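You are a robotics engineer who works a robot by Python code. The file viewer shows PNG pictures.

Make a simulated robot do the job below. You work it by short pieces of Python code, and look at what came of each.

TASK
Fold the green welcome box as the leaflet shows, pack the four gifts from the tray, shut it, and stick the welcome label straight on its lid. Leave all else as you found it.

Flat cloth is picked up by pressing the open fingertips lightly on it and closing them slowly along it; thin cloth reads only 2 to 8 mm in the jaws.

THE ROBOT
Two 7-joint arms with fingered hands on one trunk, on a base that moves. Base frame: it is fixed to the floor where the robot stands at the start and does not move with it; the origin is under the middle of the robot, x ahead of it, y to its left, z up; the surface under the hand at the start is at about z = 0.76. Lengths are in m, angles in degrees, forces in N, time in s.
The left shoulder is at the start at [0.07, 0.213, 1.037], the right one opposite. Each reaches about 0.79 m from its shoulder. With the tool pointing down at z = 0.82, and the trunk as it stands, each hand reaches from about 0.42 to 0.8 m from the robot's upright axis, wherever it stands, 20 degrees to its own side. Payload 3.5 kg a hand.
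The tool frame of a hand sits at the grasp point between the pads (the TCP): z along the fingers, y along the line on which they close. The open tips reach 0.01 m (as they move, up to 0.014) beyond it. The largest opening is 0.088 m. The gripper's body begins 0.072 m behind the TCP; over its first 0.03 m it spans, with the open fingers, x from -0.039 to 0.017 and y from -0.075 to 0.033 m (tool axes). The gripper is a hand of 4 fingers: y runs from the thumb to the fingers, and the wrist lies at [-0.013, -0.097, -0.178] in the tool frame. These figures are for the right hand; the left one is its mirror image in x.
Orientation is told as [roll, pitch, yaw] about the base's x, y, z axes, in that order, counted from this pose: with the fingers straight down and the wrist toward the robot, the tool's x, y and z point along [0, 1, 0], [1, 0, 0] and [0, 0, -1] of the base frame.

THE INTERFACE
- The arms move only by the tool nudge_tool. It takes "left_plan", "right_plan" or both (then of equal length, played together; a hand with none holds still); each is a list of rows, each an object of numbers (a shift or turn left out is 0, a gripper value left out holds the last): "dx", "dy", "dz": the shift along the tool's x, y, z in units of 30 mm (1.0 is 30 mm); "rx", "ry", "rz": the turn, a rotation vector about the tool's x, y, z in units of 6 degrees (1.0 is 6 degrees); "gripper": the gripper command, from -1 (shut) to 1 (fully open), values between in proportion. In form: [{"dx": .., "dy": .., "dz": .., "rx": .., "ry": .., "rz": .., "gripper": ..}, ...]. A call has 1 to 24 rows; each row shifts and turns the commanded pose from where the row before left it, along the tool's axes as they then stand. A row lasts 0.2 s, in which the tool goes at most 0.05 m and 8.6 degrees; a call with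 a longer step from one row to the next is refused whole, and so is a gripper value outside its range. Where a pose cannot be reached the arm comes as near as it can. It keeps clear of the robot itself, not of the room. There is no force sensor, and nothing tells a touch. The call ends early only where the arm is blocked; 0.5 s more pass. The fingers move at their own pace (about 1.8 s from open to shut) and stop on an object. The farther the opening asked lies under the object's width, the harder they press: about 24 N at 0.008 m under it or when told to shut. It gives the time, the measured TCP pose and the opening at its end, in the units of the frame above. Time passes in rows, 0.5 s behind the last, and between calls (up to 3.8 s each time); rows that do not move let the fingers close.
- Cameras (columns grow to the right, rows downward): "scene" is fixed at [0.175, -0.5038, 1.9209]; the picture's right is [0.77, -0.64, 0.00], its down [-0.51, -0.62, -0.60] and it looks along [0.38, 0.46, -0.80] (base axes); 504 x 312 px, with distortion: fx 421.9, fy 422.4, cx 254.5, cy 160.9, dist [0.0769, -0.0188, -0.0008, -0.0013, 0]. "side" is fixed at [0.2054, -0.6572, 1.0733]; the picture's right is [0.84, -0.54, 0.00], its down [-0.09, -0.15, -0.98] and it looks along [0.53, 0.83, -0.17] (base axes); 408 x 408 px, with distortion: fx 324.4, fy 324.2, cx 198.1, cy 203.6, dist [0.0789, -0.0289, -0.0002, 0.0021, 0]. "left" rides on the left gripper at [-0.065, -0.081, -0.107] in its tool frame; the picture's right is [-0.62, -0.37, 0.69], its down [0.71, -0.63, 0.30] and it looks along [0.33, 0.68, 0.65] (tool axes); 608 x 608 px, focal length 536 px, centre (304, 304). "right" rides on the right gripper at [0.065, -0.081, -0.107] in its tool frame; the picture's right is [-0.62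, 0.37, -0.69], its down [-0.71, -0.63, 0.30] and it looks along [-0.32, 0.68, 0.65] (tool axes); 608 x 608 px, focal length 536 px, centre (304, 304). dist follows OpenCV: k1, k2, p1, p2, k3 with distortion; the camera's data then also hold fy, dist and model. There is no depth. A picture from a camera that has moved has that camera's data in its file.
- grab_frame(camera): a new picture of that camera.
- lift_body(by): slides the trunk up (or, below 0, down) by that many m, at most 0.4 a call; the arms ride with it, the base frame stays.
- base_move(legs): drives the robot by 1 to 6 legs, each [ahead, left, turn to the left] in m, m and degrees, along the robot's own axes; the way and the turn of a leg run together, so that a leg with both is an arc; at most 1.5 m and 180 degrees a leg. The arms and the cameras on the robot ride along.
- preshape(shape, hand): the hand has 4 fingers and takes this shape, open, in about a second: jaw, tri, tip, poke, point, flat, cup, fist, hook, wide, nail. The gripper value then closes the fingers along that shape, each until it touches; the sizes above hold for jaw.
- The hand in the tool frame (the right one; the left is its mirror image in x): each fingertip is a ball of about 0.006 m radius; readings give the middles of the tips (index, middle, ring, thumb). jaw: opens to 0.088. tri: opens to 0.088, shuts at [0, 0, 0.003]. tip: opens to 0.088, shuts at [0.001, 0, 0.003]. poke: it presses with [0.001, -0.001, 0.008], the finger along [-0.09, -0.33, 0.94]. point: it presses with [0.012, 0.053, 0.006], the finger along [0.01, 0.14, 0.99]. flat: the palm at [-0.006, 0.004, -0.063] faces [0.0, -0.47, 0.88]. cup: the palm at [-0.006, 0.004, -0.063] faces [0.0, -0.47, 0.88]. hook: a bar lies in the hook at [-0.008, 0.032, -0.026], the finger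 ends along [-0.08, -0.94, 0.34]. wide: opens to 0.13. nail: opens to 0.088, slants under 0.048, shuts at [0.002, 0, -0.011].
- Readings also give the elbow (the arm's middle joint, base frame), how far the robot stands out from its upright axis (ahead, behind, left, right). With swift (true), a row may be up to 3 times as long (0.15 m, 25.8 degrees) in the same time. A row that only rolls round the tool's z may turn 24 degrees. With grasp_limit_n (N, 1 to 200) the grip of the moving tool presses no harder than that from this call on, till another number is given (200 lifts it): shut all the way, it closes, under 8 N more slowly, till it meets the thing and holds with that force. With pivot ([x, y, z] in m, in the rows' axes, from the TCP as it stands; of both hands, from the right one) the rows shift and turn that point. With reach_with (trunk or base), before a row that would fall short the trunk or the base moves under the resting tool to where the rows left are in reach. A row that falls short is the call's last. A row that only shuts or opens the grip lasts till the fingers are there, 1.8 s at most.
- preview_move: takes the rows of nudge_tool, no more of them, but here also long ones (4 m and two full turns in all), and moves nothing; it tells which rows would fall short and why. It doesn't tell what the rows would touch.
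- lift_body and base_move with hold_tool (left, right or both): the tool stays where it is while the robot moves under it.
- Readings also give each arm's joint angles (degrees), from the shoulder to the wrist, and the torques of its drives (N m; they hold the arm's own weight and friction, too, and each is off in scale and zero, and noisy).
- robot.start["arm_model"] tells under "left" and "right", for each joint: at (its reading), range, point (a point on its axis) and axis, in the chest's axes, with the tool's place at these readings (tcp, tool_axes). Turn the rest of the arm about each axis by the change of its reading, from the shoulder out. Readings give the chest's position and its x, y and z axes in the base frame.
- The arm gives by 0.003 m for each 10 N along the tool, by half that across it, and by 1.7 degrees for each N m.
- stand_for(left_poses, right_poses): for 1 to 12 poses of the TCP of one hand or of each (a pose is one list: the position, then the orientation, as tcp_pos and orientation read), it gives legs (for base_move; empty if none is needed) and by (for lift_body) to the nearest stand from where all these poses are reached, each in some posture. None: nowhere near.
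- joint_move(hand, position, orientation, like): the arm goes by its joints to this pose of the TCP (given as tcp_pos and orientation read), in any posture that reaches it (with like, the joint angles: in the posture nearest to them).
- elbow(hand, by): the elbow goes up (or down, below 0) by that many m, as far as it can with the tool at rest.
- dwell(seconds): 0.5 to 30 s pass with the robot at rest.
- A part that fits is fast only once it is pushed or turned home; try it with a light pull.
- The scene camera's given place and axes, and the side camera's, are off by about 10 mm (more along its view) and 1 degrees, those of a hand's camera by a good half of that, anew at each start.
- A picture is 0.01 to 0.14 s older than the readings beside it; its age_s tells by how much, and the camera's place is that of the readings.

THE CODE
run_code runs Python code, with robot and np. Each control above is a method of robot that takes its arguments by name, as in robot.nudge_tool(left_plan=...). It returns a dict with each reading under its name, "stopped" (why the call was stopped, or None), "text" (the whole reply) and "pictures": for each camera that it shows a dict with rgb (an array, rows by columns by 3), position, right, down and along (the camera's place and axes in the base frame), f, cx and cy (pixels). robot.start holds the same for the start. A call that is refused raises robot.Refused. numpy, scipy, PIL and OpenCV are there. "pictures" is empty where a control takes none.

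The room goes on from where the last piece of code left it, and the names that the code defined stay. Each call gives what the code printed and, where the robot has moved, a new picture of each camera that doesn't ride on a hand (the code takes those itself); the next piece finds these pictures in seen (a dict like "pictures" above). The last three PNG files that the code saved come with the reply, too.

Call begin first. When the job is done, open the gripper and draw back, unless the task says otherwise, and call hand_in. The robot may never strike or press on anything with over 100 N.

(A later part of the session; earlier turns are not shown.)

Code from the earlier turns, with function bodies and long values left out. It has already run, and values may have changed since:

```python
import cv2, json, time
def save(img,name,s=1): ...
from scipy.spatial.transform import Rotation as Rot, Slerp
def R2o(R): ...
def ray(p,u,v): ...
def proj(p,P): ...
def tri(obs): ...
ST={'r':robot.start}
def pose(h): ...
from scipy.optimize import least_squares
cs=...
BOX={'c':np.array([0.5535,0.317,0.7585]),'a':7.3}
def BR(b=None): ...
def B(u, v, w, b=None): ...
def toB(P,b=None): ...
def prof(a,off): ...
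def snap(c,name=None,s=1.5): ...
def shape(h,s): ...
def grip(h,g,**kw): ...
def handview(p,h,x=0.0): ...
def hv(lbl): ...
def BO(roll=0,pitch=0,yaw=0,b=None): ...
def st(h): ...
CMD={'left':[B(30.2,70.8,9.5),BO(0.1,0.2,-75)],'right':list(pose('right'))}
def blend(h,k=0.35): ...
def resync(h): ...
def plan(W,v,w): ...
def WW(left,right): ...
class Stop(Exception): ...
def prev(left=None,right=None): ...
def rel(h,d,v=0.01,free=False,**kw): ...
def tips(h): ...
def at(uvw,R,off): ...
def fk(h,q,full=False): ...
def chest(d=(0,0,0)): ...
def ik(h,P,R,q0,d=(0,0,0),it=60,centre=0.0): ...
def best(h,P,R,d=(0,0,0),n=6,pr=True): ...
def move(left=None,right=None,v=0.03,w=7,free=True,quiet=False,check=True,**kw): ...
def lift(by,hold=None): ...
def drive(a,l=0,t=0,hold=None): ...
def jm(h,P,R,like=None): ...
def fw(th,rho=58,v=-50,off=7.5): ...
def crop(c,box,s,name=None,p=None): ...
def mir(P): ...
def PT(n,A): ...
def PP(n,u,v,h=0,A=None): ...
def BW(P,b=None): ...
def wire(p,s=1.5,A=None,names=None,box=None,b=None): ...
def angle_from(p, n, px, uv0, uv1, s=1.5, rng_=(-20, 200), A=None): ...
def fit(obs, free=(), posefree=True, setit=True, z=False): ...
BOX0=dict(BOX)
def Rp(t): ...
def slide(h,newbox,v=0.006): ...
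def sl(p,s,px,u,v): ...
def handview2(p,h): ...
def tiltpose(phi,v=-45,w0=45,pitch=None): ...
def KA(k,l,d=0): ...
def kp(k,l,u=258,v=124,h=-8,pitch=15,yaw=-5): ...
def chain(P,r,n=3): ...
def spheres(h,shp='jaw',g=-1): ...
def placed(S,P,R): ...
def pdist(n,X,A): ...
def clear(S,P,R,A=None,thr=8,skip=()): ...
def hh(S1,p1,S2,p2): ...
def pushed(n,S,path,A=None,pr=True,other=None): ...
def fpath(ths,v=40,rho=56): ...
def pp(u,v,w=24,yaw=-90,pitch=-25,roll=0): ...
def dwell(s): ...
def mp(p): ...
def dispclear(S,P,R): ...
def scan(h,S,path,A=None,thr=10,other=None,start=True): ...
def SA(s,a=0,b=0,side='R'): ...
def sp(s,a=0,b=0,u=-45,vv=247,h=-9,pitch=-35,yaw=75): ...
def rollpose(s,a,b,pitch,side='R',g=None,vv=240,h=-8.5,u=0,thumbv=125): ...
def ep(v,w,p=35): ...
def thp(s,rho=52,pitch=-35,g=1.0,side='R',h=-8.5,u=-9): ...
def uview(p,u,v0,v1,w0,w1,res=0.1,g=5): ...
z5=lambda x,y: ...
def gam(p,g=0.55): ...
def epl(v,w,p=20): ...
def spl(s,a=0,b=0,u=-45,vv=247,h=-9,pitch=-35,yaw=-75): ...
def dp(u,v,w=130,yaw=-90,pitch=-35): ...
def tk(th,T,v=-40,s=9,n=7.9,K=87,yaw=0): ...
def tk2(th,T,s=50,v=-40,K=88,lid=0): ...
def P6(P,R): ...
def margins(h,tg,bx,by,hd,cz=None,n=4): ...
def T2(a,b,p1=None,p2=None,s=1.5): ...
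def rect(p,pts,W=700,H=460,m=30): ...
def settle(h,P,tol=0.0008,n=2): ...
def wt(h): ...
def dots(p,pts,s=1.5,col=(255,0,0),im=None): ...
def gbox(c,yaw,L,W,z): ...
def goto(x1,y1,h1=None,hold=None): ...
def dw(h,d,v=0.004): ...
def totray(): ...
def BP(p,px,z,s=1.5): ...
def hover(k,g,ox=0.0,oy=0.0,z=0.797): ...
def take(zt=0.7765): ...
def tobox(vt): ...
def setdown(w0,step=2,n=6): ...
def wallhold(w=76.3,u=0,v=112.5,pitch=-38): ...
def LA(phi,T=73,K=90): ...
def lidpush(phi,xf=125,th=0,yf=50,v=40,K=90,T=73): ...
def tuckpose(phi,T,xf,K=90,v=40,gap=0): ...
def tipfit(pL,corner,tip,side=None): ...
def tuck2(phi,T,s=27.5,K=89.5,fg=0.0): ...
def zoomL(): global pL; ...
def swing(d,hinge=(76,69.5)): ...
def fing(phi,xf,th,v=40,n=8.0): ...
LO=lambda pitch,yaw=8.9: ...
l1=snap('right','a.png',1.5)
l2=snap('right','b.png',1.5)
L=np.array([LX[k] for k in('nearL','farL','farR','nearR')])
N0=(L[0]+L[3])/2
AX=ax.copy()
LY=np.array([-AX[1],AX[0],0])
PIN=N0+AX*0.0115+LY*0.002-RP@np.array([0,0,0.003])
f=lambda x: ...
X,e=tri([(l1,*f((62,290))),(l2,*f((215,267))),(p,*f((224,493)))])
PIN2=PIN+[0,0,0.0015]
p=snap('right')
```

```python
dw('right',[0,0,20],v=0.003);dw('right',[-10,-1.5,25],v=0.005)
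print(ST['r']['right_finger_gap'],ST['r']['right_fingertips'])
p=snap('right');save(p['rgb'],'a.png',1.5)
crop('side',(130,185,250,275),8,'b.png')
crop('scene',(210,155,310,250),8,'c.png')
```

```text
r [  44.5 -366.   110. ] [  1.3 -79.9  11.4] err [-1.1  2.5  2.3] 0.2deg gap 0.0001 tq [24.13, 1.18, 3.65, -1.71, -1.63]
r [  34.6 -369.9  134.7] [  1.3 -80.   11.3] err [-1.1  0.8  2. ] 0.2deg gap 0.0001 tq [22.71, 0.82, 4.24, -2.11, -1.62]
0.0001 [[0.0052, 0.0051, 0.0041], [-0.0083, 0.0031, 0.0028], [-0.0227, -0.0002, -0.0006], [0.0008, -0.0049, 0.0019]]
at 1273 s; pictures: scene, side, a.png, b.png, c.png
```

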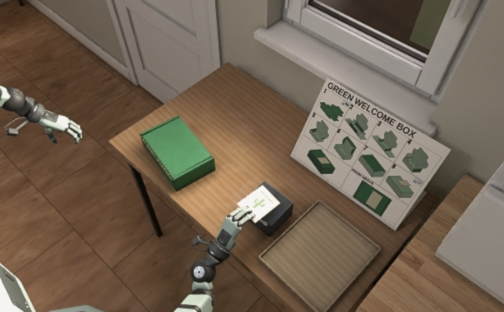

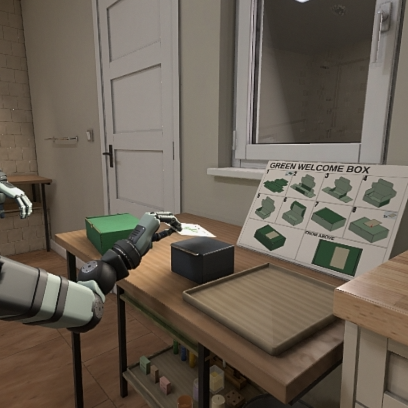

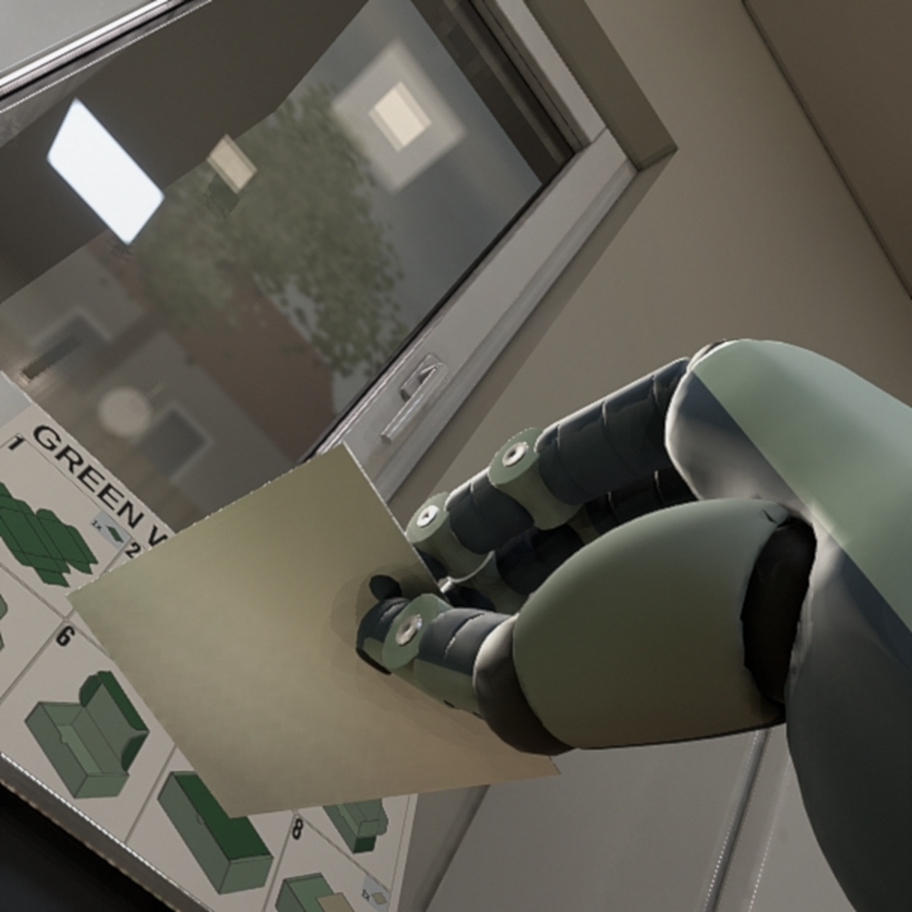

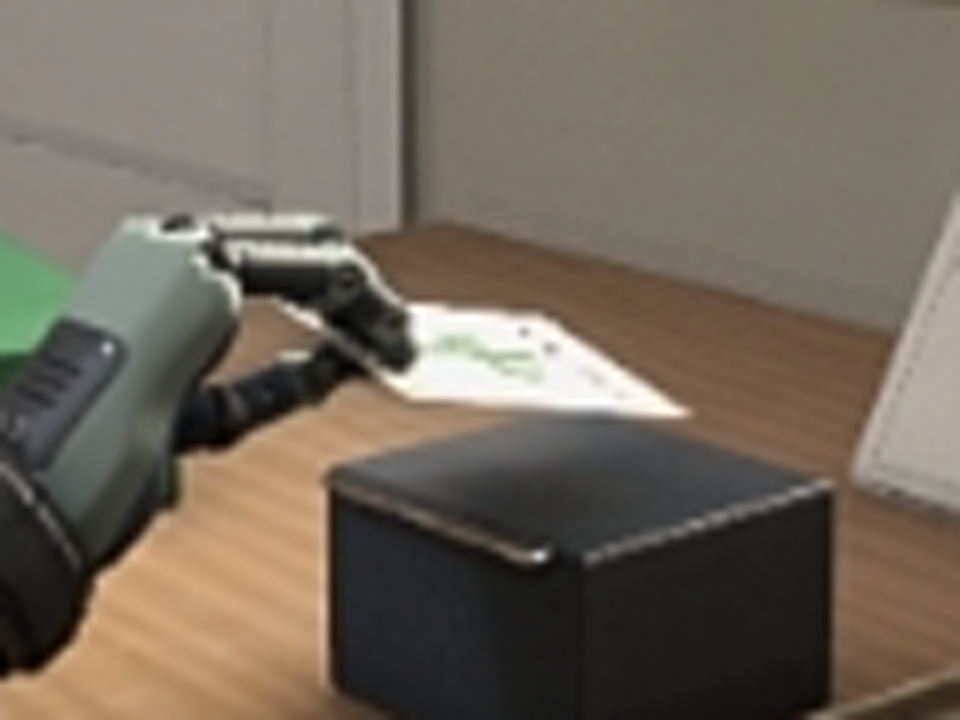

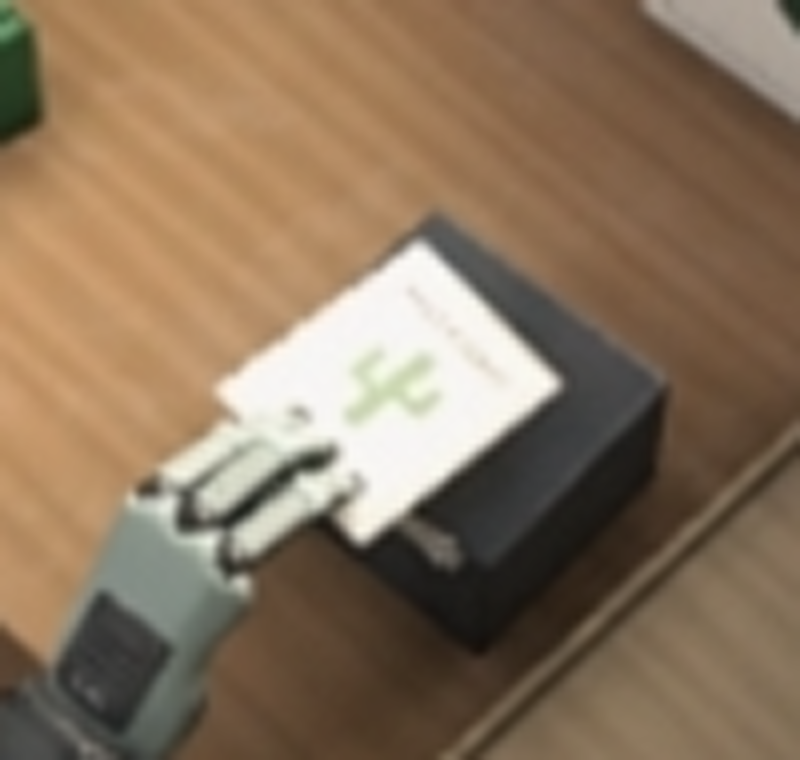

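```python
LL,LW=0.113,0.0753
LC=np.array([[-LL/2,LW/2,0],[LL/2,LW/2,0],[LL/2,-LW/2,0],[-LL/2,-LW/2,0]])  # nearL farL farR nearR
def labpose(obs,P0,R0):
    def f(x):
        R=R0@Rot.from_rotvec(x[3:]).as_matrix();X=P0+x[:3]+LC@R.T
        return np.concatenate([proj(p,X[i:i+1])[0]-((np.array(px)+.5)/s-.5) for p,s,i,px in obs])
    s_=least_squares(f,np.zeros(6),x_scale=[.001]*3+[.01]*3);print('res',s_.fun.round(1))
    return P0+s_.x[:3],R0@Rot.from_rotvec(s_.x[3:]).as_matrix()
Pt,Rt=p['tcp']
Pl,Rl=labpose([(p,1.5,i,px) for i,px in enumerate([(344,442),(67,596),(231,817),(560,773)])],Pt+AX*0.047,Rot.from_euler('z',9,degrees=True).as_matrix())
LT=(Rt.T@(Pl-Pt),Rt.T@Rl)
print(Pl,Rot.from_matrix(Rl).as_euler('xyz',degrees=True),LT[0]*1000,'\n',(LT[0]+LC@LT[1].T)*1000)
print('tips in label frame',((wt('right')-Pl)@Rl*1000).round(1))
def labhand(uc,vc,wfar,tilt,yaw=0,roll=0):
    # hand pose for label whose far edge is at u=uc+56.5, height wfar, nose-down by tilt
    R=BR()@Rot.from_euler('xyz',[roll,tilt,yaw],degrees=True).as_matrix()
    P=B(uc+56.5,vc,wfar)-R@[LL/2,0,0]
    Rh=R@LT[1].T;return (P-Rh@LT[0],Rh)
SPn=spheres('right','jaw',-1)
for tilt in (8,12,15,18):
    h=labhand(2,-19.5,70.7,tilt);print(tilt,toB(h[0]).round(1),R2o(BR().T@h[1]).round(1),clear(SPn,*h,thr=15))
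```

```text
res [ 0.   0.1 -0.1 -0.2  0.2  0.2 -0.1 -0.1]
[ 0.5955 -0.0231  0.8797] [13.1832 14.0627  8.6962] [-3.4438 -5.0278 49.1782] 
 [[ 33.6532   7.4418  -6.3024]
 [ 32.8103  -0.5663 106.4103]
 [-40.5407 -17.4973 104.6589]
 [-39.6978  -9.4892  -8.0539]]
tips in label frame [[-45.7   9.6   4.9]
 [-46.8  -4.    5.9]
 [-49.9 -18.8   5.7]
 [-47.2   3.1  -4. ]]
8 [-46.3 -16.2  86.2] [-72.1 -76.5  73.9] ['F/thumb -9', 'lid/thumb -5', 'T/thumb -4', 'table/cam -42']
12 [-45.  -16.2  93.5] [-57.2 -74.9  59.4] ['F/thumb -1', 'lid/thumb 4', 'T/thumb 4', 'table/cam -25']
15 [-43.6 -16.2  98.9] [-48.2 -73.1  50.8] ['F/thumb 6', 'lid/thumb 10', 'T/thumb 10', 'table/cam -11']
18 [-42.  -16.2 104.2] [-41.  -71.1  44. ] ['F/thumb 13', 'table/cam 2']
at 1273 s; pictures: none, as the robot has not moved
```

```python
SPk=spheres('left','poke')
def poke(u,v,w,yaw=-50,pitch=-15): return at((u,v,w),BO(0,pitch,yaw),np.array([-0.001,0.0037,0.0026]))
def tableclear(S,P,R):
    X=placed(S,P,R);out={}
    for k,v in X.items():
        W=np.array([B(*c[:3]) for c in v]);u0=((W-BOX0['c'])@BR(BOX0))[:,0]*1000
        d=np.hypot(np.minimum(u0+132,0),np.maximum(v[:,2],0))-v[:,3];out[k]=round(d.min())
    return min((d,k) for k,d in out.items())
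h15=labhand(0.5,-19.5,70.7,15);print(tableclear(SPn,*h15),hh(SPn,h15,SPk,poke(48,-19.5,79)),hh(SPn,h15,SPk,poke(48,-19.5,79,-35)))
tb={'place':h15,'above':(h15[0]+[0,0,0.05],h15[1]),'back':(h15[0]+[-0.04,0,0],h15[1])}
tl={'far':poke(48,-19.5,79),'far35':poke(48,-19.5,79,-35),'near':poke(-45,-45,77),'view':(B(0,60,170),BO(0,5,-50))}
for a in [(-0.13,0.45,-15,0.925),(-0.15,0.48,-25,0.925),(-0.12,0.5,-25,0.925),(-0.15,0.42,-15,0.925),(-0.11,0.55,-35,0.925)]: margins('right',tb,*a);margins('left',tl,*a)
```

```text
(39, 'cam') (27, 'index', 'cam') (9, 'index', 'cam')
-0.13 0.45 -15 0.925 {'place': 14, 'above': 14, 'back': 13}
-0.13 0.45 -15 0.925 {'far': 36, 'far35': 36, 'near': 46, 'view': 28}
-0.15 0.48 -25 0.925 {'place': 22, 'above': 24, 'back': 18}
-0.15 0.48 -25 0.925 {'far': 47, 'far35': 46, 'near': 49, 'view': 36}
-0.12 0.5 -25 0.925 {'place': 20, 'above': 23, 'back': 17}
-0.12 0.5 -25 0.925 {'far': 48, 'far35': 46, 'near': 47, 'view': 37}
-0.15 0.42 -15 0.925 {'place': 13, 'above': 21, 'back': 11}
-0.15 0.42 -15 0.925 {'far': 37, 'far35': 38, 'near': 50, 'view': 30}
-0.11 0.55 -35 0.925 {'place': 25, 'above': 26, 'back': 23}
-0.11 0.55 -35 0.925 {'far': 50, 'far35': 42, 'near': 42, 'view': 32}
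at 1273 s; pictures: none, as the robot has not moved
```

```python
print(hh(SPn,h15,SPk,poke(48,-19.5,79,-75)));margins('left',{'f':poke(48,-19.5,79,-75),'n':poke(-45,-45,77,-75),'v':(B(0,60,170),BO(0,5,-75))},-0.13,0.52,-28,0.925)
move(right=(pose('right')[0]+[-0.01,0,0.03],h15[1]),v=0.008,w=2.5)
d=B(-48,-16,0)-pose('right')[0]
r=robot.base_move(legs=[[float(d[0]),0,0],[0,float(d[1]),0]]);ST['r']=r;resync('left');resync('right');print(r['robot x, y, heading'],r['stopped']);st('right')
goto(ST['r']['robot x, y, heading'][0],ST['r']['robot x, y, heading'][1],-28,hold='right')
goto(-0.135,0.52,None,hold='right')
st('right');print(ST['r']['right_joint angles'],pose('left')[0],ST['r']['left_joint angles'])
p=snap('right');Pt,Rt=p['tcp'];save(dots(p,Pt+(LT[0]+LC@LT[1].T)@Rt.T),'a.png',1)
```

```text
(61, 'index', 'thumb')
-0.13 0.52 -28 0.925 {'f': 31, 'n': 53, 'v': 37}
r [  23.3 -370.3  165. ] [-47.3 -73.1  50.2] err [-1.3  0.1  0.3] 0.4deg gap 0.0001 tq [22.3, 0.43, 4.81, -2.3, -1.57]
[-0.2144, 0.5251, -0.1] None
r [-49.3  -6.  164.9] [-47.4 -73.1  50.4] tips [[5.0, 4.9, 3.3], [-8.3, 3.1, 2.8], [-22.7, 2.2, 0.5], [0.2, -5.5, 1.5]] tq [22.52, 0.44, 4.59, -1.89, -1.66, -0.01, -0.02]
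drive [-0.2099, 0.523, -26.9] None []
drive [-0.1328, 0.5229, -26.8] None []
r [-42.8   1.8 165.8] [-47.6 -73.   50.9] tips [[5.0, 4.9, 3.3], [-8.3, 3.1, 2.8], [-22.7, 2.2, 0.5], [0.0, -5.0, 2.1]] tq [22.36, 1.18, 3.83, -2.98, -1.54, 0.02, 0.02]
[103.4, 4.4, 50.2, 80.6, -52.8, 46.9, -101.9] [0.4405 0.7047 0.8396] [160.0, 79.8, 46.3, 93.8, 79.6, -26.7, -107.9]
at 1285 s; pictures: scene, side, a.png
```

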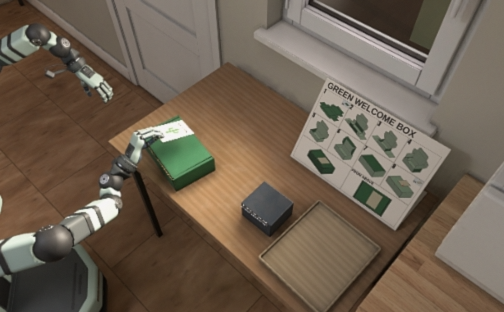

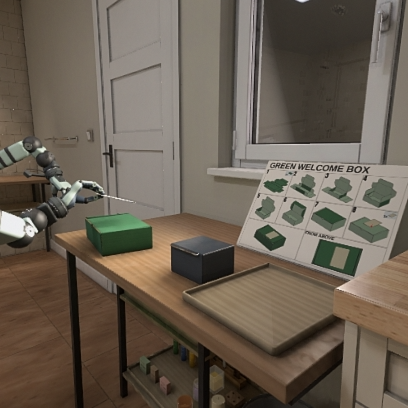

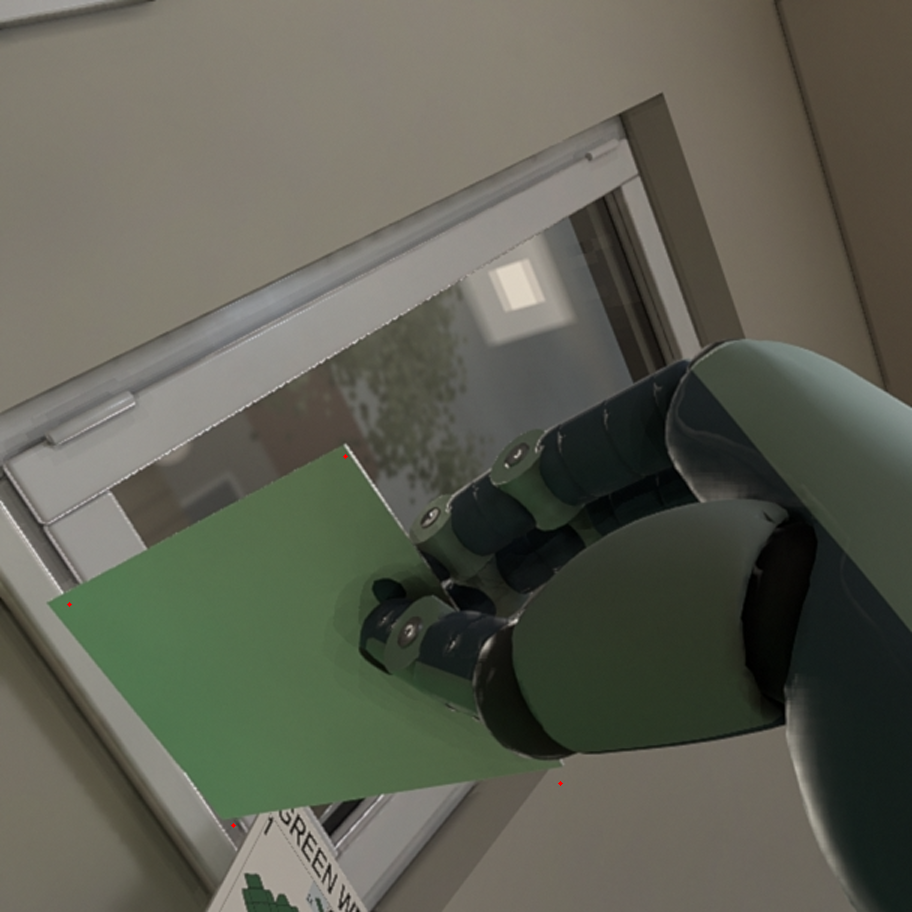

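```python
move(right=labhand(0.5,-19.5,92,15),v=0.008,w=2)
shape('left','poke')
VL=(B(-25,105,175),BO(0,5,-85))
print(hh(SPn,pose('right'),SPk,VL))
move(left=[(B(-40,250,170),BO(0,0,-65)),VL],v=0.025)
dwell(1)
pL=snap('left');save(wire(pL,1.5,names=['lid','F','SL','SR','sL','sR']),'a.png',1)
pR=snap('right');Pt,Rt=pR['tcp'];save(dots(pR,Pt+(LT[0]+LC@LT[1].T)@Rt.T),'b.png',1)
```

```text
r [-46.7 -16.2 119.6] [-47.4 -73.   50.3] err [-1.6 -0.  -0.6] 0.4deg gap 0.0001 tq [23.19, 1.71, 3.6, -3.12, -1.59]
(105, 'index', 'mid')
l [-24.6 104.1 174.4] [  0.   5. -85.] err [ 0.4 -0.9 -0.6] 0.0deg gap 0.0 tq [11.2, 0.25, 0.81, -5.0, -0.63]
at 1294 s; pictures: scene, side, a.png, b.png
```

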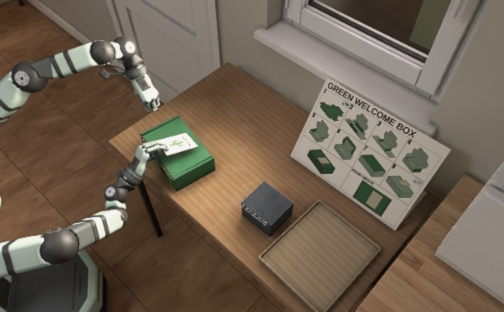

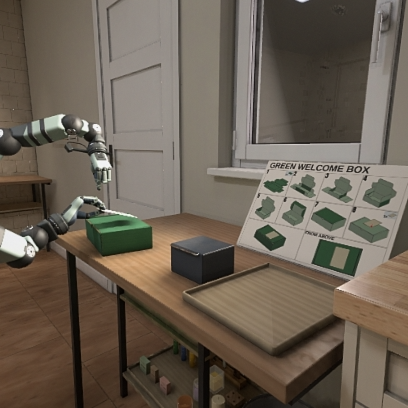

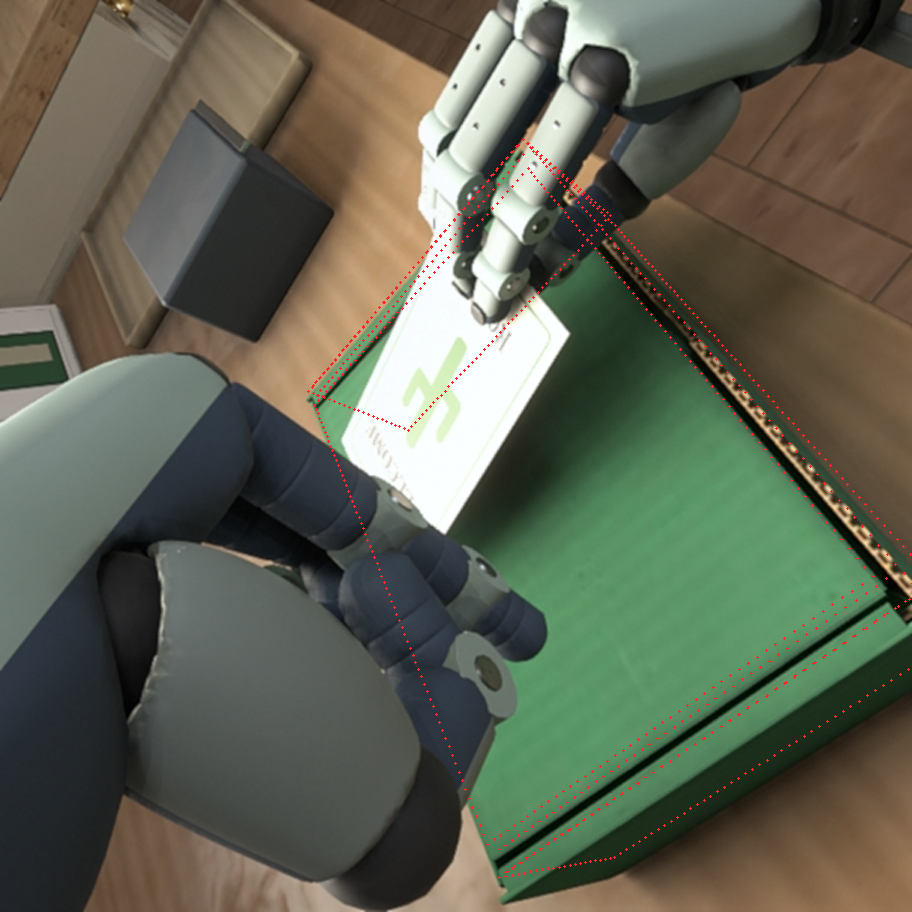

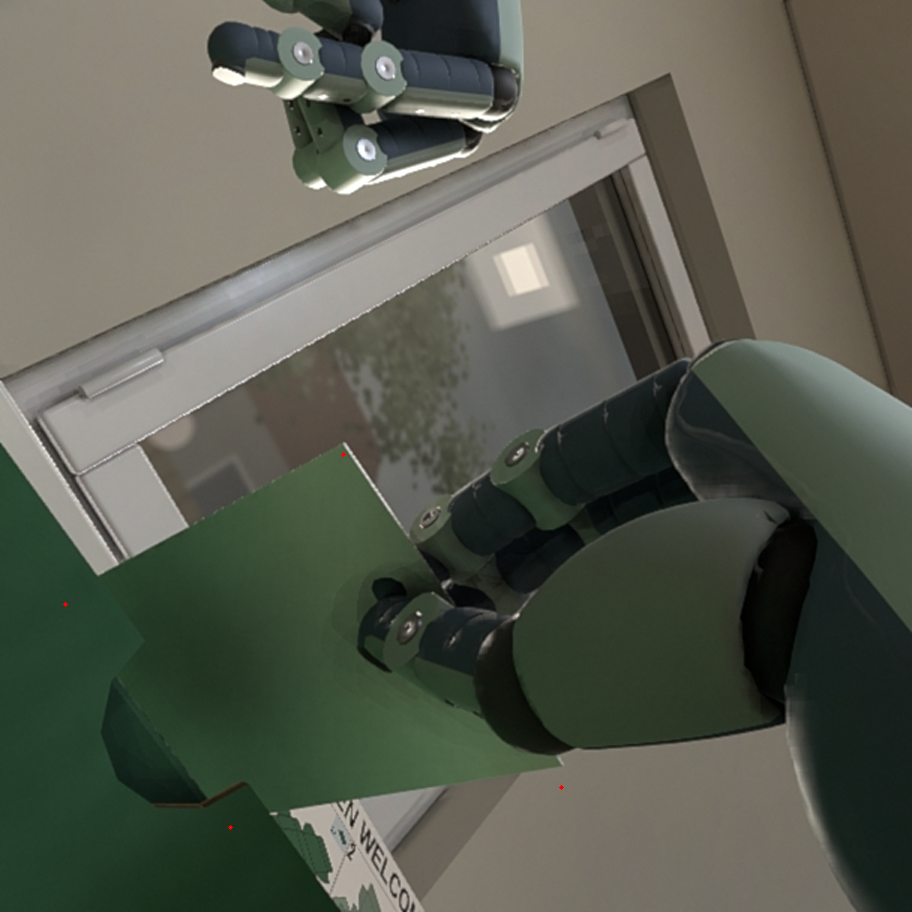

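```python
def camat(p,P,R):
    P0,R0=p['tcp'];q=dict(p);T=R@R0.T
    q['position']=P+T@(np.array(p['position'])-P0)
    for k in('right','down','along'): q[k]=T@np.array(p[k])
    return q
from matplotlib.path import Path as MP
mask=MP([(0,340),(235,365),(420,490),(560,620),(530,730),(470,840),(400,912),(0,912)])
cs=np.array([B(u,v+5,71) for u in(-77,77) for v in(-117,117)]+[B(58,20,92),B(58,-58,92)])
res=[]
for u in range(-40,90,15):
  for v in range(0,130,15):
    for w in (200,230,260):
      for pt in (10,20,30):
        for yw in (-110,-95,-80,-65):
            q=proj(camat(pL,B(u,v,w),BO(0,pt,yw)),cs)*1.5
            m=min(q.min(),912-q.max())
            if m>15 and not mask.contains_points(q).any(): res.append((w+pt,u,v,w,pt,yw,round(m)))
res.sort();print(len(res),res[:15])
```

```text
Traceback (most recent call last):
  File "code191", line 7, in <module>
    from matplotlib.path import Path as MP
ModuleNotFoundError: No module named 'matplotlib'
at 1294 s; pictures: none, as the robot has not moved
```

```python
mask=np.float32([(0,340),(235,365),(420,490),(560,620),(530,730),(470,840),(400,912),(0,912)])
cs=np.array([B(u,v+5,71) for u in(-77,77) for v in(-117,117)]+[B(58,20,92),B(58,-58,92)])
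res=[]
for u in range(-40,120,15):
  for v in range(0,130,15):
    for w in (200,230,260):
      for pt in (10,20,30):
        for yw in (-110,-95,-80,-65):
            q=proj(camat(pL,B(u,v,w),BO(0,pt,yw)),cs)*1.5
            m=min(q.min(),912-q.max())
            if m>15 and all(cv2.pointPolygonTest(mask,(float(a),float(b)),False)<0 for a,b in q): res.append((w+pt,u,v,w,pt,yw,round(m)))
res.sort();print(len(res),res[:15],res[-5:])
```

```text
11 [(280, -25, 105, 260, 20, -80, 23), (280, 5, 120, 260, 20, -95, 18), (280, 50, 120, 260, 20, -110, 16), (290, -10, 90, 260, 30, -80, 26), (290, 5, 90, 260, 30, -95, 20), (290, 5, 105, 260, 30, -95, 56), (290, 5, 120, 260, 30, -95, 41), (290, 20, 105, 260, 30, -95, 26), (290, 50, 120, 260, 30, -110, 54), (290, 65, 105, 260, 30, -110, 28), (290, 65, 120, 260, 30, -110, 21)] [(290, 5, 120, 260, 30, -95, 41), (290, 20, 105, 260, 30, -95, 26), (290, 50, 120, 260, 30, -110, 54), (290, 65, 105, 260, 30, -110, 28), (290, 65, 120, 260, 30, -110, 21)]
at 1294 s; pictures: none, as the robot has not moved
```

```python
VL2=(B(-15,100,262),BO(0,25,-85))
best('left',*VL2)
try: move(left=VL2,v=0.02)
except Stop as e:
    print(e);VL2=(B(-25,105,258),BO(0,20,-80));move(left=VL2,v=0.02)
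dwell(1)
pL2=snap('left');save(pL2['rgb'],'a.png',2.0)
```

```text
PREVIEW left hand would fall short: row 2, 3, 4, 5 (row 2: the arm would meet the robot's body; short by 0.018 m and 4.0 degrees; the last pose is in reach with the trunk moved by 0.15 m; with reach_with the robot looks for a place from which the rows are in reach)
left fingertips at the last pose, as now bent (base frame): [[0.525, 0.446, 1.017], [0.536, 0.432, 1.057], [0.549, 0.432, 1.064], [0.523, 0.433, 1.053]]
Traceback (most recent call last):
  File "code193", line 6, in <module>
    print(e);VL2=(B(-25,105,258),BO(0,20,-80));move(left=VL2,v=0.02)
                                               ~~~~^^^^^^^^^^^^^^^^^
  File "code17", line 9, in move
    if 'fall short' in t: raise Stop('PREVIEW '+t[:420])
                          ^^^^^^^^^^^^^^^^^^^^^^^^^^^^^^
Stop: PREVIEW left hand would fall short: row 3, 4, 5 (row 3: the arm would meet the robot's body; short by 0.008 m and 2.0 degrees; the last pose is in reach with the trunk moved by 0.2 m; with reach_with the robot looks for a place from which the rows are in reach)
left fingertips at the last pose, as now bent (base frame): [[0.516, 0.451, 1.013], [0.527, 0.442, 1.054], [0.54, 0.444, 1.061], [0.514, 0.441, 1.05]]
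at 1294 s; pictures: scene, side
```

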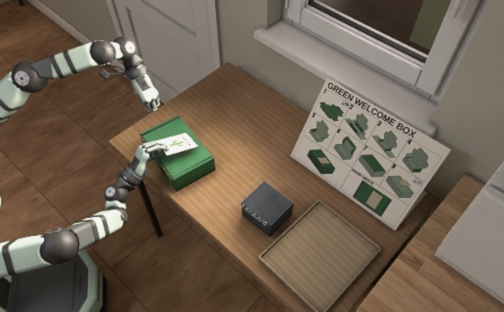

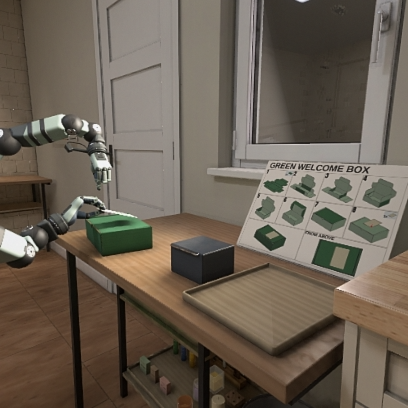

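```python
move(left=(B(70,150,190),BO(0,5,-105)),v=0.02);dwell(0.5)
pL2=snap('left');save(pL2['rgb'],'a.png',2.0)
move(left=(B(55,70,150),BO(0,8,-85)),v=0.02);dwell(0.5)
pL3=snap('left');save(pL3['rgb'],'b.png',2.0)
```

```text
Traceback (most recent call last):
  File "code194", line 2, in <module>
    move(left=(B(70,150,190),BO(0,5,-105)),v=0.02);dwell(0.5)
    ~~~~^^^^^^^^^^^^^^^^^^^^^^^^^^^^^^^^^^^^^^^^^^
  File "code17", line 9, in move
    if 'fall short' in t: raise Stop('PREVIEW '+t[:420])
                          ^^^^^^^^^^^^^^^^^^^^^^^^^^^^^^
Stop: PREVIEW left hand would fall short: row 2, 3, 4, 5, 6 (row 2: the arm would meet the robot's body; short by 0.016 m and 3.0 degrees; no clear posture reaches the last pose from here; it does with the base 0.1 m ahead and 0.0 to the left and the trunk moved by 0.15; with reach_with the robot looks for a place from which the rows are in reach)
left fingertips at the last pose, as now bent (base frame): [[0.613, 0.49, 0.945], [
at 1294 s; pictures: scene, side
```

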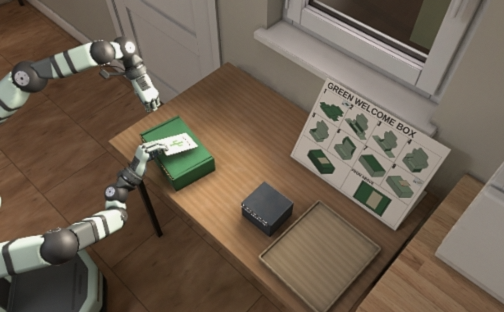

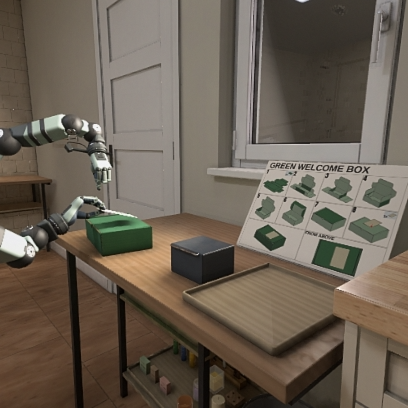

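```python
for cand in [(B(45,75,150),BO(0,0,-80)),(B(45,70,150),BO(0,-5,-75)),(B(35,60,140),BO(0,-10,-70))]:
    try: move(left=cand,v=0.015);break
    except Stop as e: print(str(e)[:150])
dwell(0.5)
pL3=snap('left');save(pL3['rgb'],'b.png',2.0)
save(pL['rgb'],'a.png',2.0)
```

```text
PREVIEW left hand would fall short: row 5, 6 (row 5: the arm is stretched; short by 0.014 m and 1.0 degrees; the last pose is in reach with the trunk 
l [ 45.3  72.  150.7] [  0.3  -4.7 -75. ] err [0.3 2.  0.7] 0.4deg gap 0.0 tq [12.28, 1.46, 0.23, -5.03, -0.67]
at 1296 s; pictures: scene, side, b.png, a.png
```

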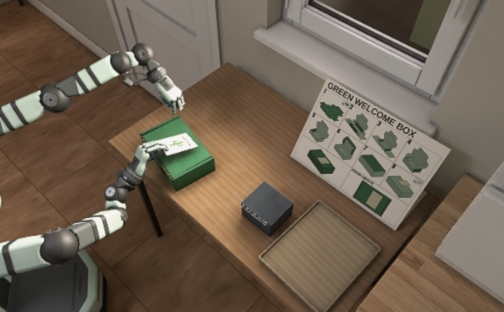

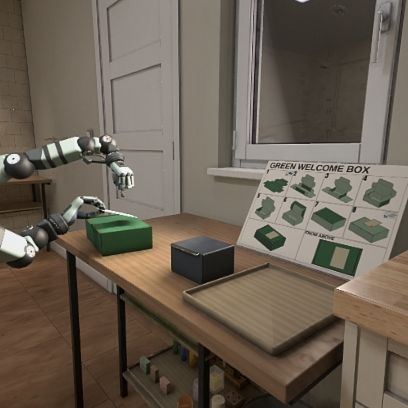

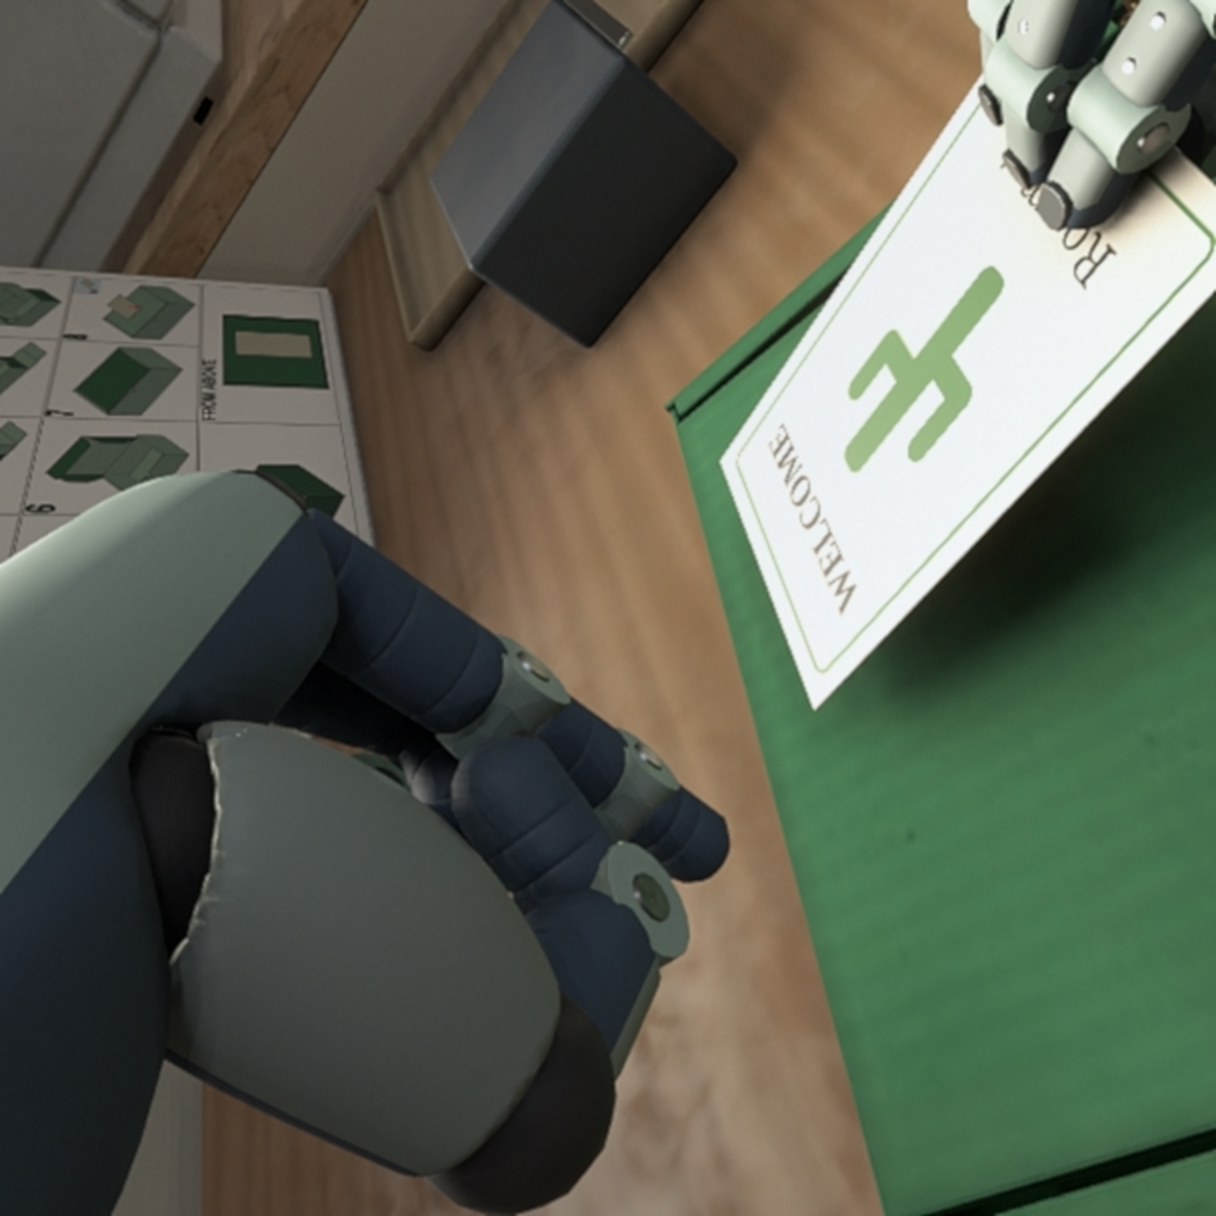

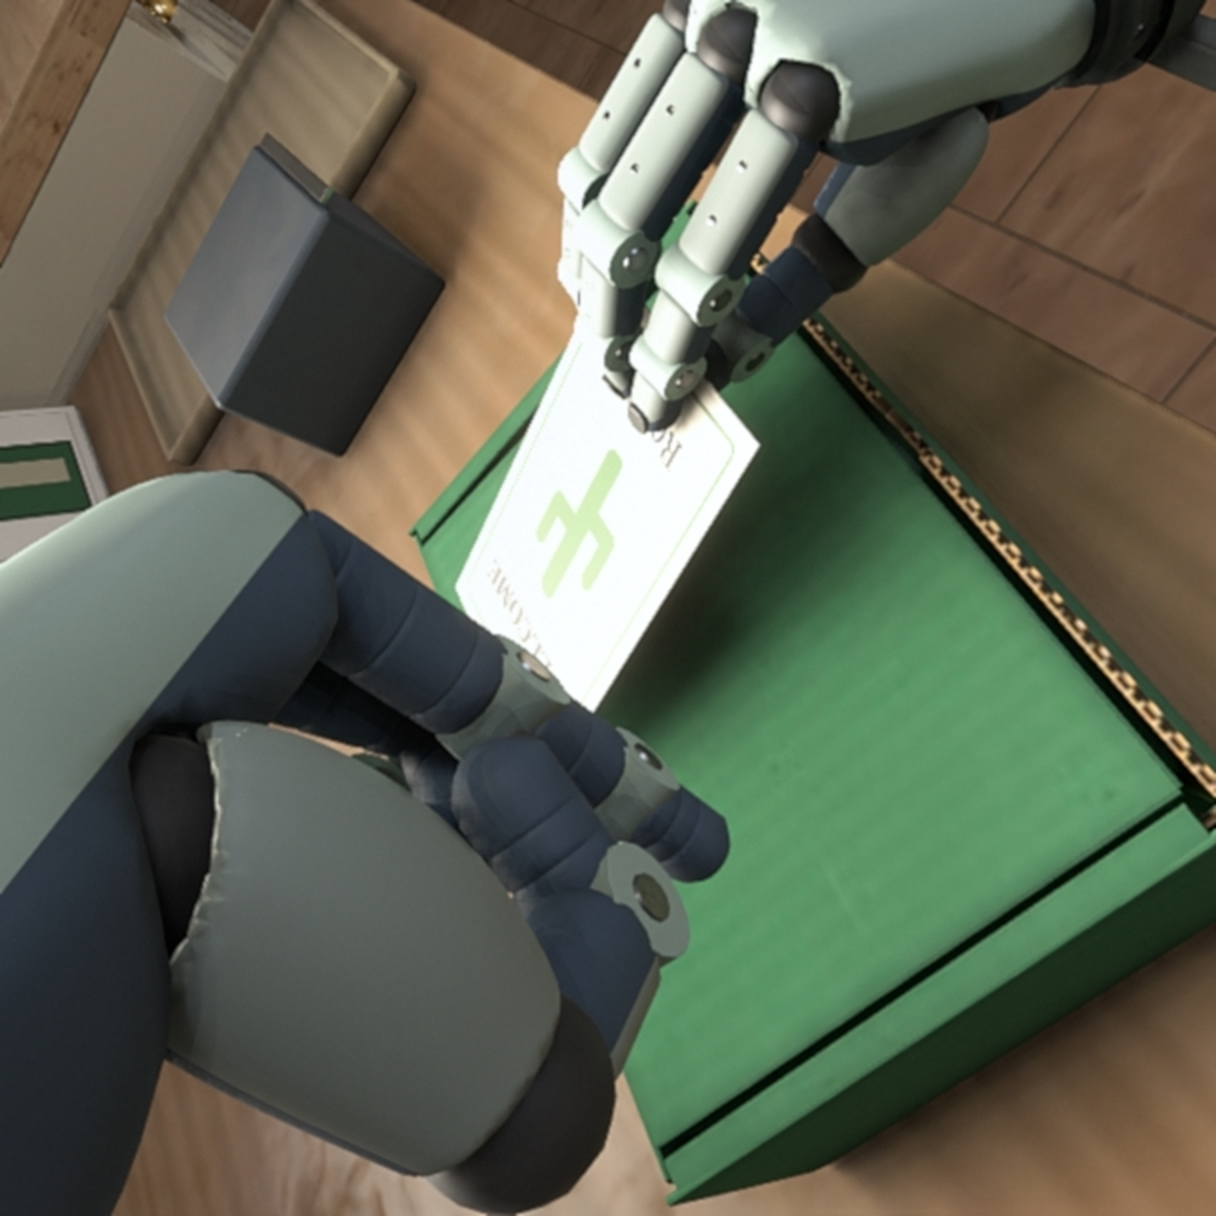

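```python
def lidfit(pts,lines):
    def W(x,u,v):
        b={'c':BOX['c']+np.array([x[0],x[1],x[2]])/1000,'a':BOX['a']+x[3]}
        return B(u,v,70.7-(74.5-u)*0.022,b)
    def f(x):
        r=[]
        for p,s,px,(u,v) in pts: r+=list(proj(p,W(x,u,v)[None])[0]-((np.array(px)+.5)/s-.5))
        for p,s,px,a,b in lines:
            o,d=ray(p,*((np.array(px)+.5)/s-.5));n=np.cross(W(x,*a)-o,W(x,*b)-o);r.append(p['f']*(n@d)/np.linalg.norm(n))
        return np.array(r)
    s=least_squares(f,np.zeros(4));print('lid',s.x.round(1),s.fun.round(1))
    return {'c':BOX['c']+s.x[:3]/1000,'a':BOX['a']+s.x[3]}
FLc,FRc,NLc,NRc=(75.7,105.4),(75.7,-105.4),(-70.8,105.4),(-70.8,-105.4)
nb=lidfit([(pL,2,(662,1146),FLc),(pL,2,(1180,795),NLc),(pL,2,(420,548),FRc),(pL3,2,(677,425),FRc)],[(pL,2,(850,396),NLc,NRc),(pL,2,(500,463),FRc,NRc),(pL3,2,(806,910),FLc,FRc),(pL3,2,(1060,1165),FLc,NLc),(pL3,2,(800,325),FRc,NRc)])
BOXold=dict(BOX);BOX.update(nb);print(BOX)
Pt,Rt=pose('right')
Pl,Rl=labpose([(pL,2,0,(760,443)),(pL,2,1,(592,712)),(pL,2,2,(455,587)),(pL3,2,1,(815,711)),(pL3,2,2,(720,460))],Pt+Rt@LT[0],Rt@LT[1])
def labrep(Pl,Rl): print('centre',toB(Pl).round(1),'rpy',Rot.from_matrix(BR().T@Rl).as_euler('xyz',degrees=True).round(1),'corners',[toB(c).round(1).tolist() for c in Pl+LC@Rl.T])
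labrep(Pl,Rl)
# right camera, from the last picture with four corners (same grip)
Pt0,Rt0=p['tcp'];P2,R2=labpose([(p,1.5,i,px) for i,px in enumerate([(346,444),(48,603),(220,820),(562,766)])],Pt0+Rt0@LT[0],Rt0@LT[1])
Tc=lambda q:(np.array(q['position']),np.array([q['right'],q['down'],q['along']]).T)
c0,C0=Tc(p);pRn=snap('right');c1,C1=Tc(pRn)
labrep(c1+C1@C0.T@(P2-c0),C1@C0.T@R2)
```

```text
lid [ 1.9  3.3 -1.2 -0.2] [-5.4  0.4 -1.2 -2.4 -0.1  0.1  3.1  0.5  0.7  1.1 -2.7 -3.5 -1.2]
{'c': array([0.538 , 0.3472, 0.7573]), 'a': np.float64(-3.72948372672298)}
res [ -0.3   3.7 -10.7  14.4  -0.4  -2.   11.9 -16.5  -0.7   5.6]
centre [ 13.2 -53.8  70.3] rpy [-11.3  13.5   3.8] corners [[-45.8, -20.8, 76.3], [63.8, -13.4, 49.9], [72.2, -86.9, 64.3], [-37.4, -94.2, 90.7]]
res [ 0.1  0.1 -0.3 -0.4  0.4  0.4 -0.2 -0.1]
centre [ -0.4 -20.8 107.6] rpy [-1.9 17.8  1.4] corners [[-55.4, 15.5, 123.7], [52.1, 18.2, 89.1], [54.7, -57.0, 91.4], [-52.8, -59.7, 126.1]]
at 1296 s; pictures: none, as the robot has not moved
```

```python
P3,R3=c1+C1@C0.T@(P2-c0),C1@C0.T@R2
Pl,Rl=labpose([(pL,2,0,(760,443)),(pL,2,2,(455,587)),(pL3,2,1,(815,711)),(pL3,2,2,(720,460))],P3,R3);labrep(Pl,Rl)
X=P3+LC@R3.T
print(((proj(pL,X)+.5)*2).round(),((proj(pL3,X)+.5)*2).round())
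b_1=lidfit([(pL,2,(662,1146),FLc),(pL,2,(1180,795),NLc),(pL,2,(420,548),FRc)],[(pL,2,(850,396),NLc,NRc),(pL,2,(500,463),FRc,NRc)])
b_3=lidfit([(pL3,2,(677,425),FRc)],[(pL3,2,(806,910),FLc,FRc),(pL3,2,(885,1210),FLc,FRc),(pL3,2,(1060,1165),FLc,NLc),(pL3,2,(800,325),FRc,NRc)])
save(np.hstack([dots(pL,X,1.2,im=np.ascontiguousarray(wire(pL,1.2,names=['lid']))),dots(pL3,X,1.2,im=np.ascontiguousarray(wire(pL3,1.2,names=['lid'])))]),'a.png',1)
```

```text
res [-0.   0.1 -2.4  0.1  0.1 -0.4  1.9  0.5]
centre [ -2.3 -20.6 106.4] rpy [-1.9 16.1  1.6] corners [[-58.0, 15.6, 120.8], [50.6, 18.5, 89.6], [53.3, -56.7, 91.9], [-55.3, -59.7, 123.2]]
[[744. 447.]
 [540. 784.]
 [449. 590.]
 [598. 262.]] [[1260.  240.]
 [ 811.  714.]
 [ 721.  465.]
 [1026.   12.]]
lid [-0.1  0.3 -1.7 -0. ] [-2.8  0.5  0.8 -1.3  2.   0.8  0.1 -1. ]
lid [ 1.3 -1.5  0.3  0.1] [ 0.6  0.5  0.1  0.  -0.   0.6]
at 1296 s; pictures: a.png
```

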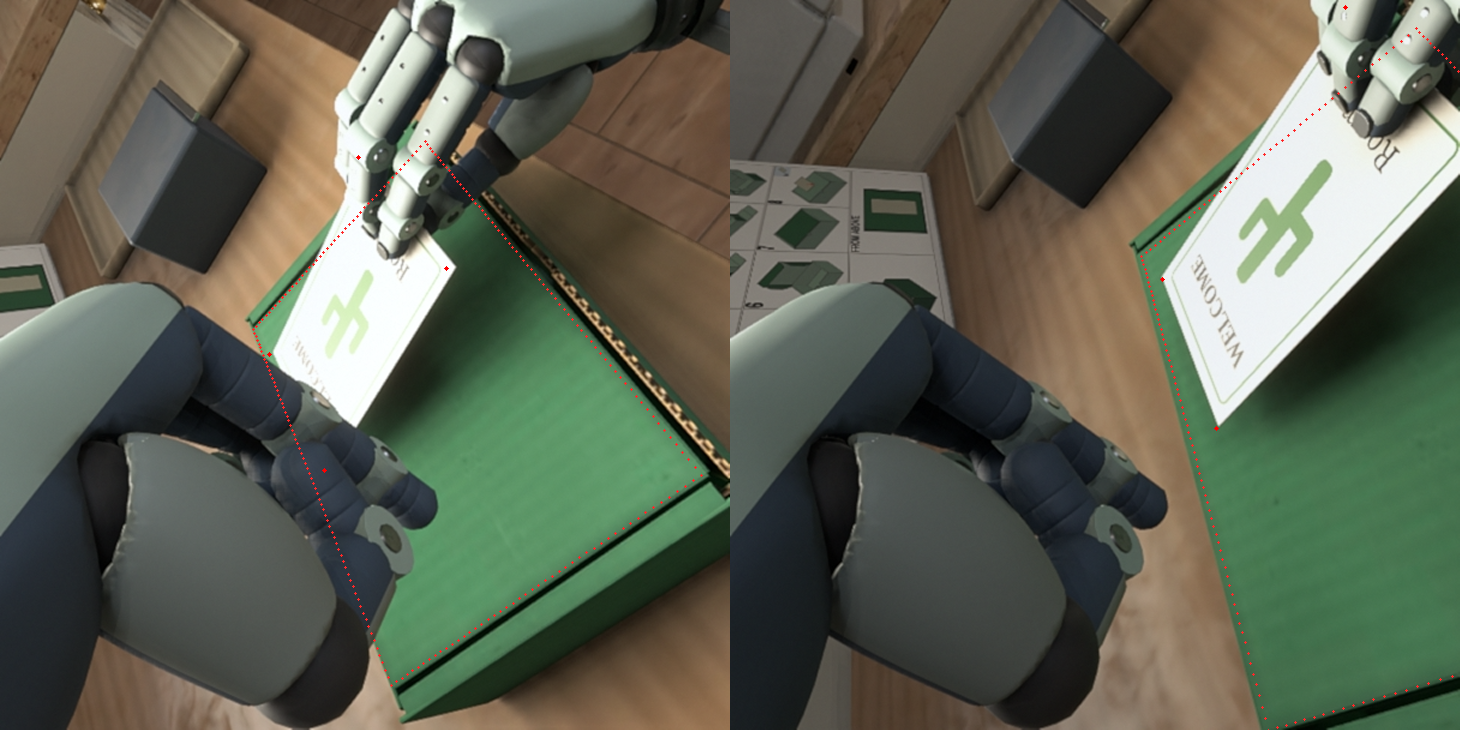

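```python
Pm=(Pl+P3)/2;Rm=Rot.from_matrix([Rl,R3]).mean().as_matrix()
Pc,Rc=CMD['right'];LT=(Rc.T@(Pm-Pc),Rc.T@Rm)
h=labhand(0.5,-19.5,77,16.5);print(toB(h[0]),clear(SPn,*labhand(0.5,-19.5,70.3,16.5),thr=15),tableclear(SPn,*h))
move(right=h,v=0.003,w=1,free=False);dwell(0.5)
pL4=snap('left');Pc,Rc=CMD['right'];X=Pc+(LT[0]+LC@LT[1].T)@Rc.T
T_=np.array([B(0.5+a*56.5,-19.5+b*37.65,70.3-(1-a)*1.2) for a,b in((-1,1),(1,1),(1,-1),(-1,-1))])
save(dots(pL4,T_,2,col=(0,0,255),im=dots(pL4,X,2)),'a.png',1)
crop('side',(60,180,170,270),8,'b.png')
```

```text
[-43.1391 -17.3476 106.9691] ['F/thumb 7', 'lid/thumb 11', 'T/thumb 11', 'table/cam -9'] (36, 'cam')
r [-43.8 -17.2 106.5] [-45.7 -74.7  46.8] err [-0.7  0.1 -0.5] 0.3deg gap 0.0001 tq [22.99, 0.93, 3.68, -2.9, -1.73]
at 1298 s; pictures: scene, side, a.png, b.png
```

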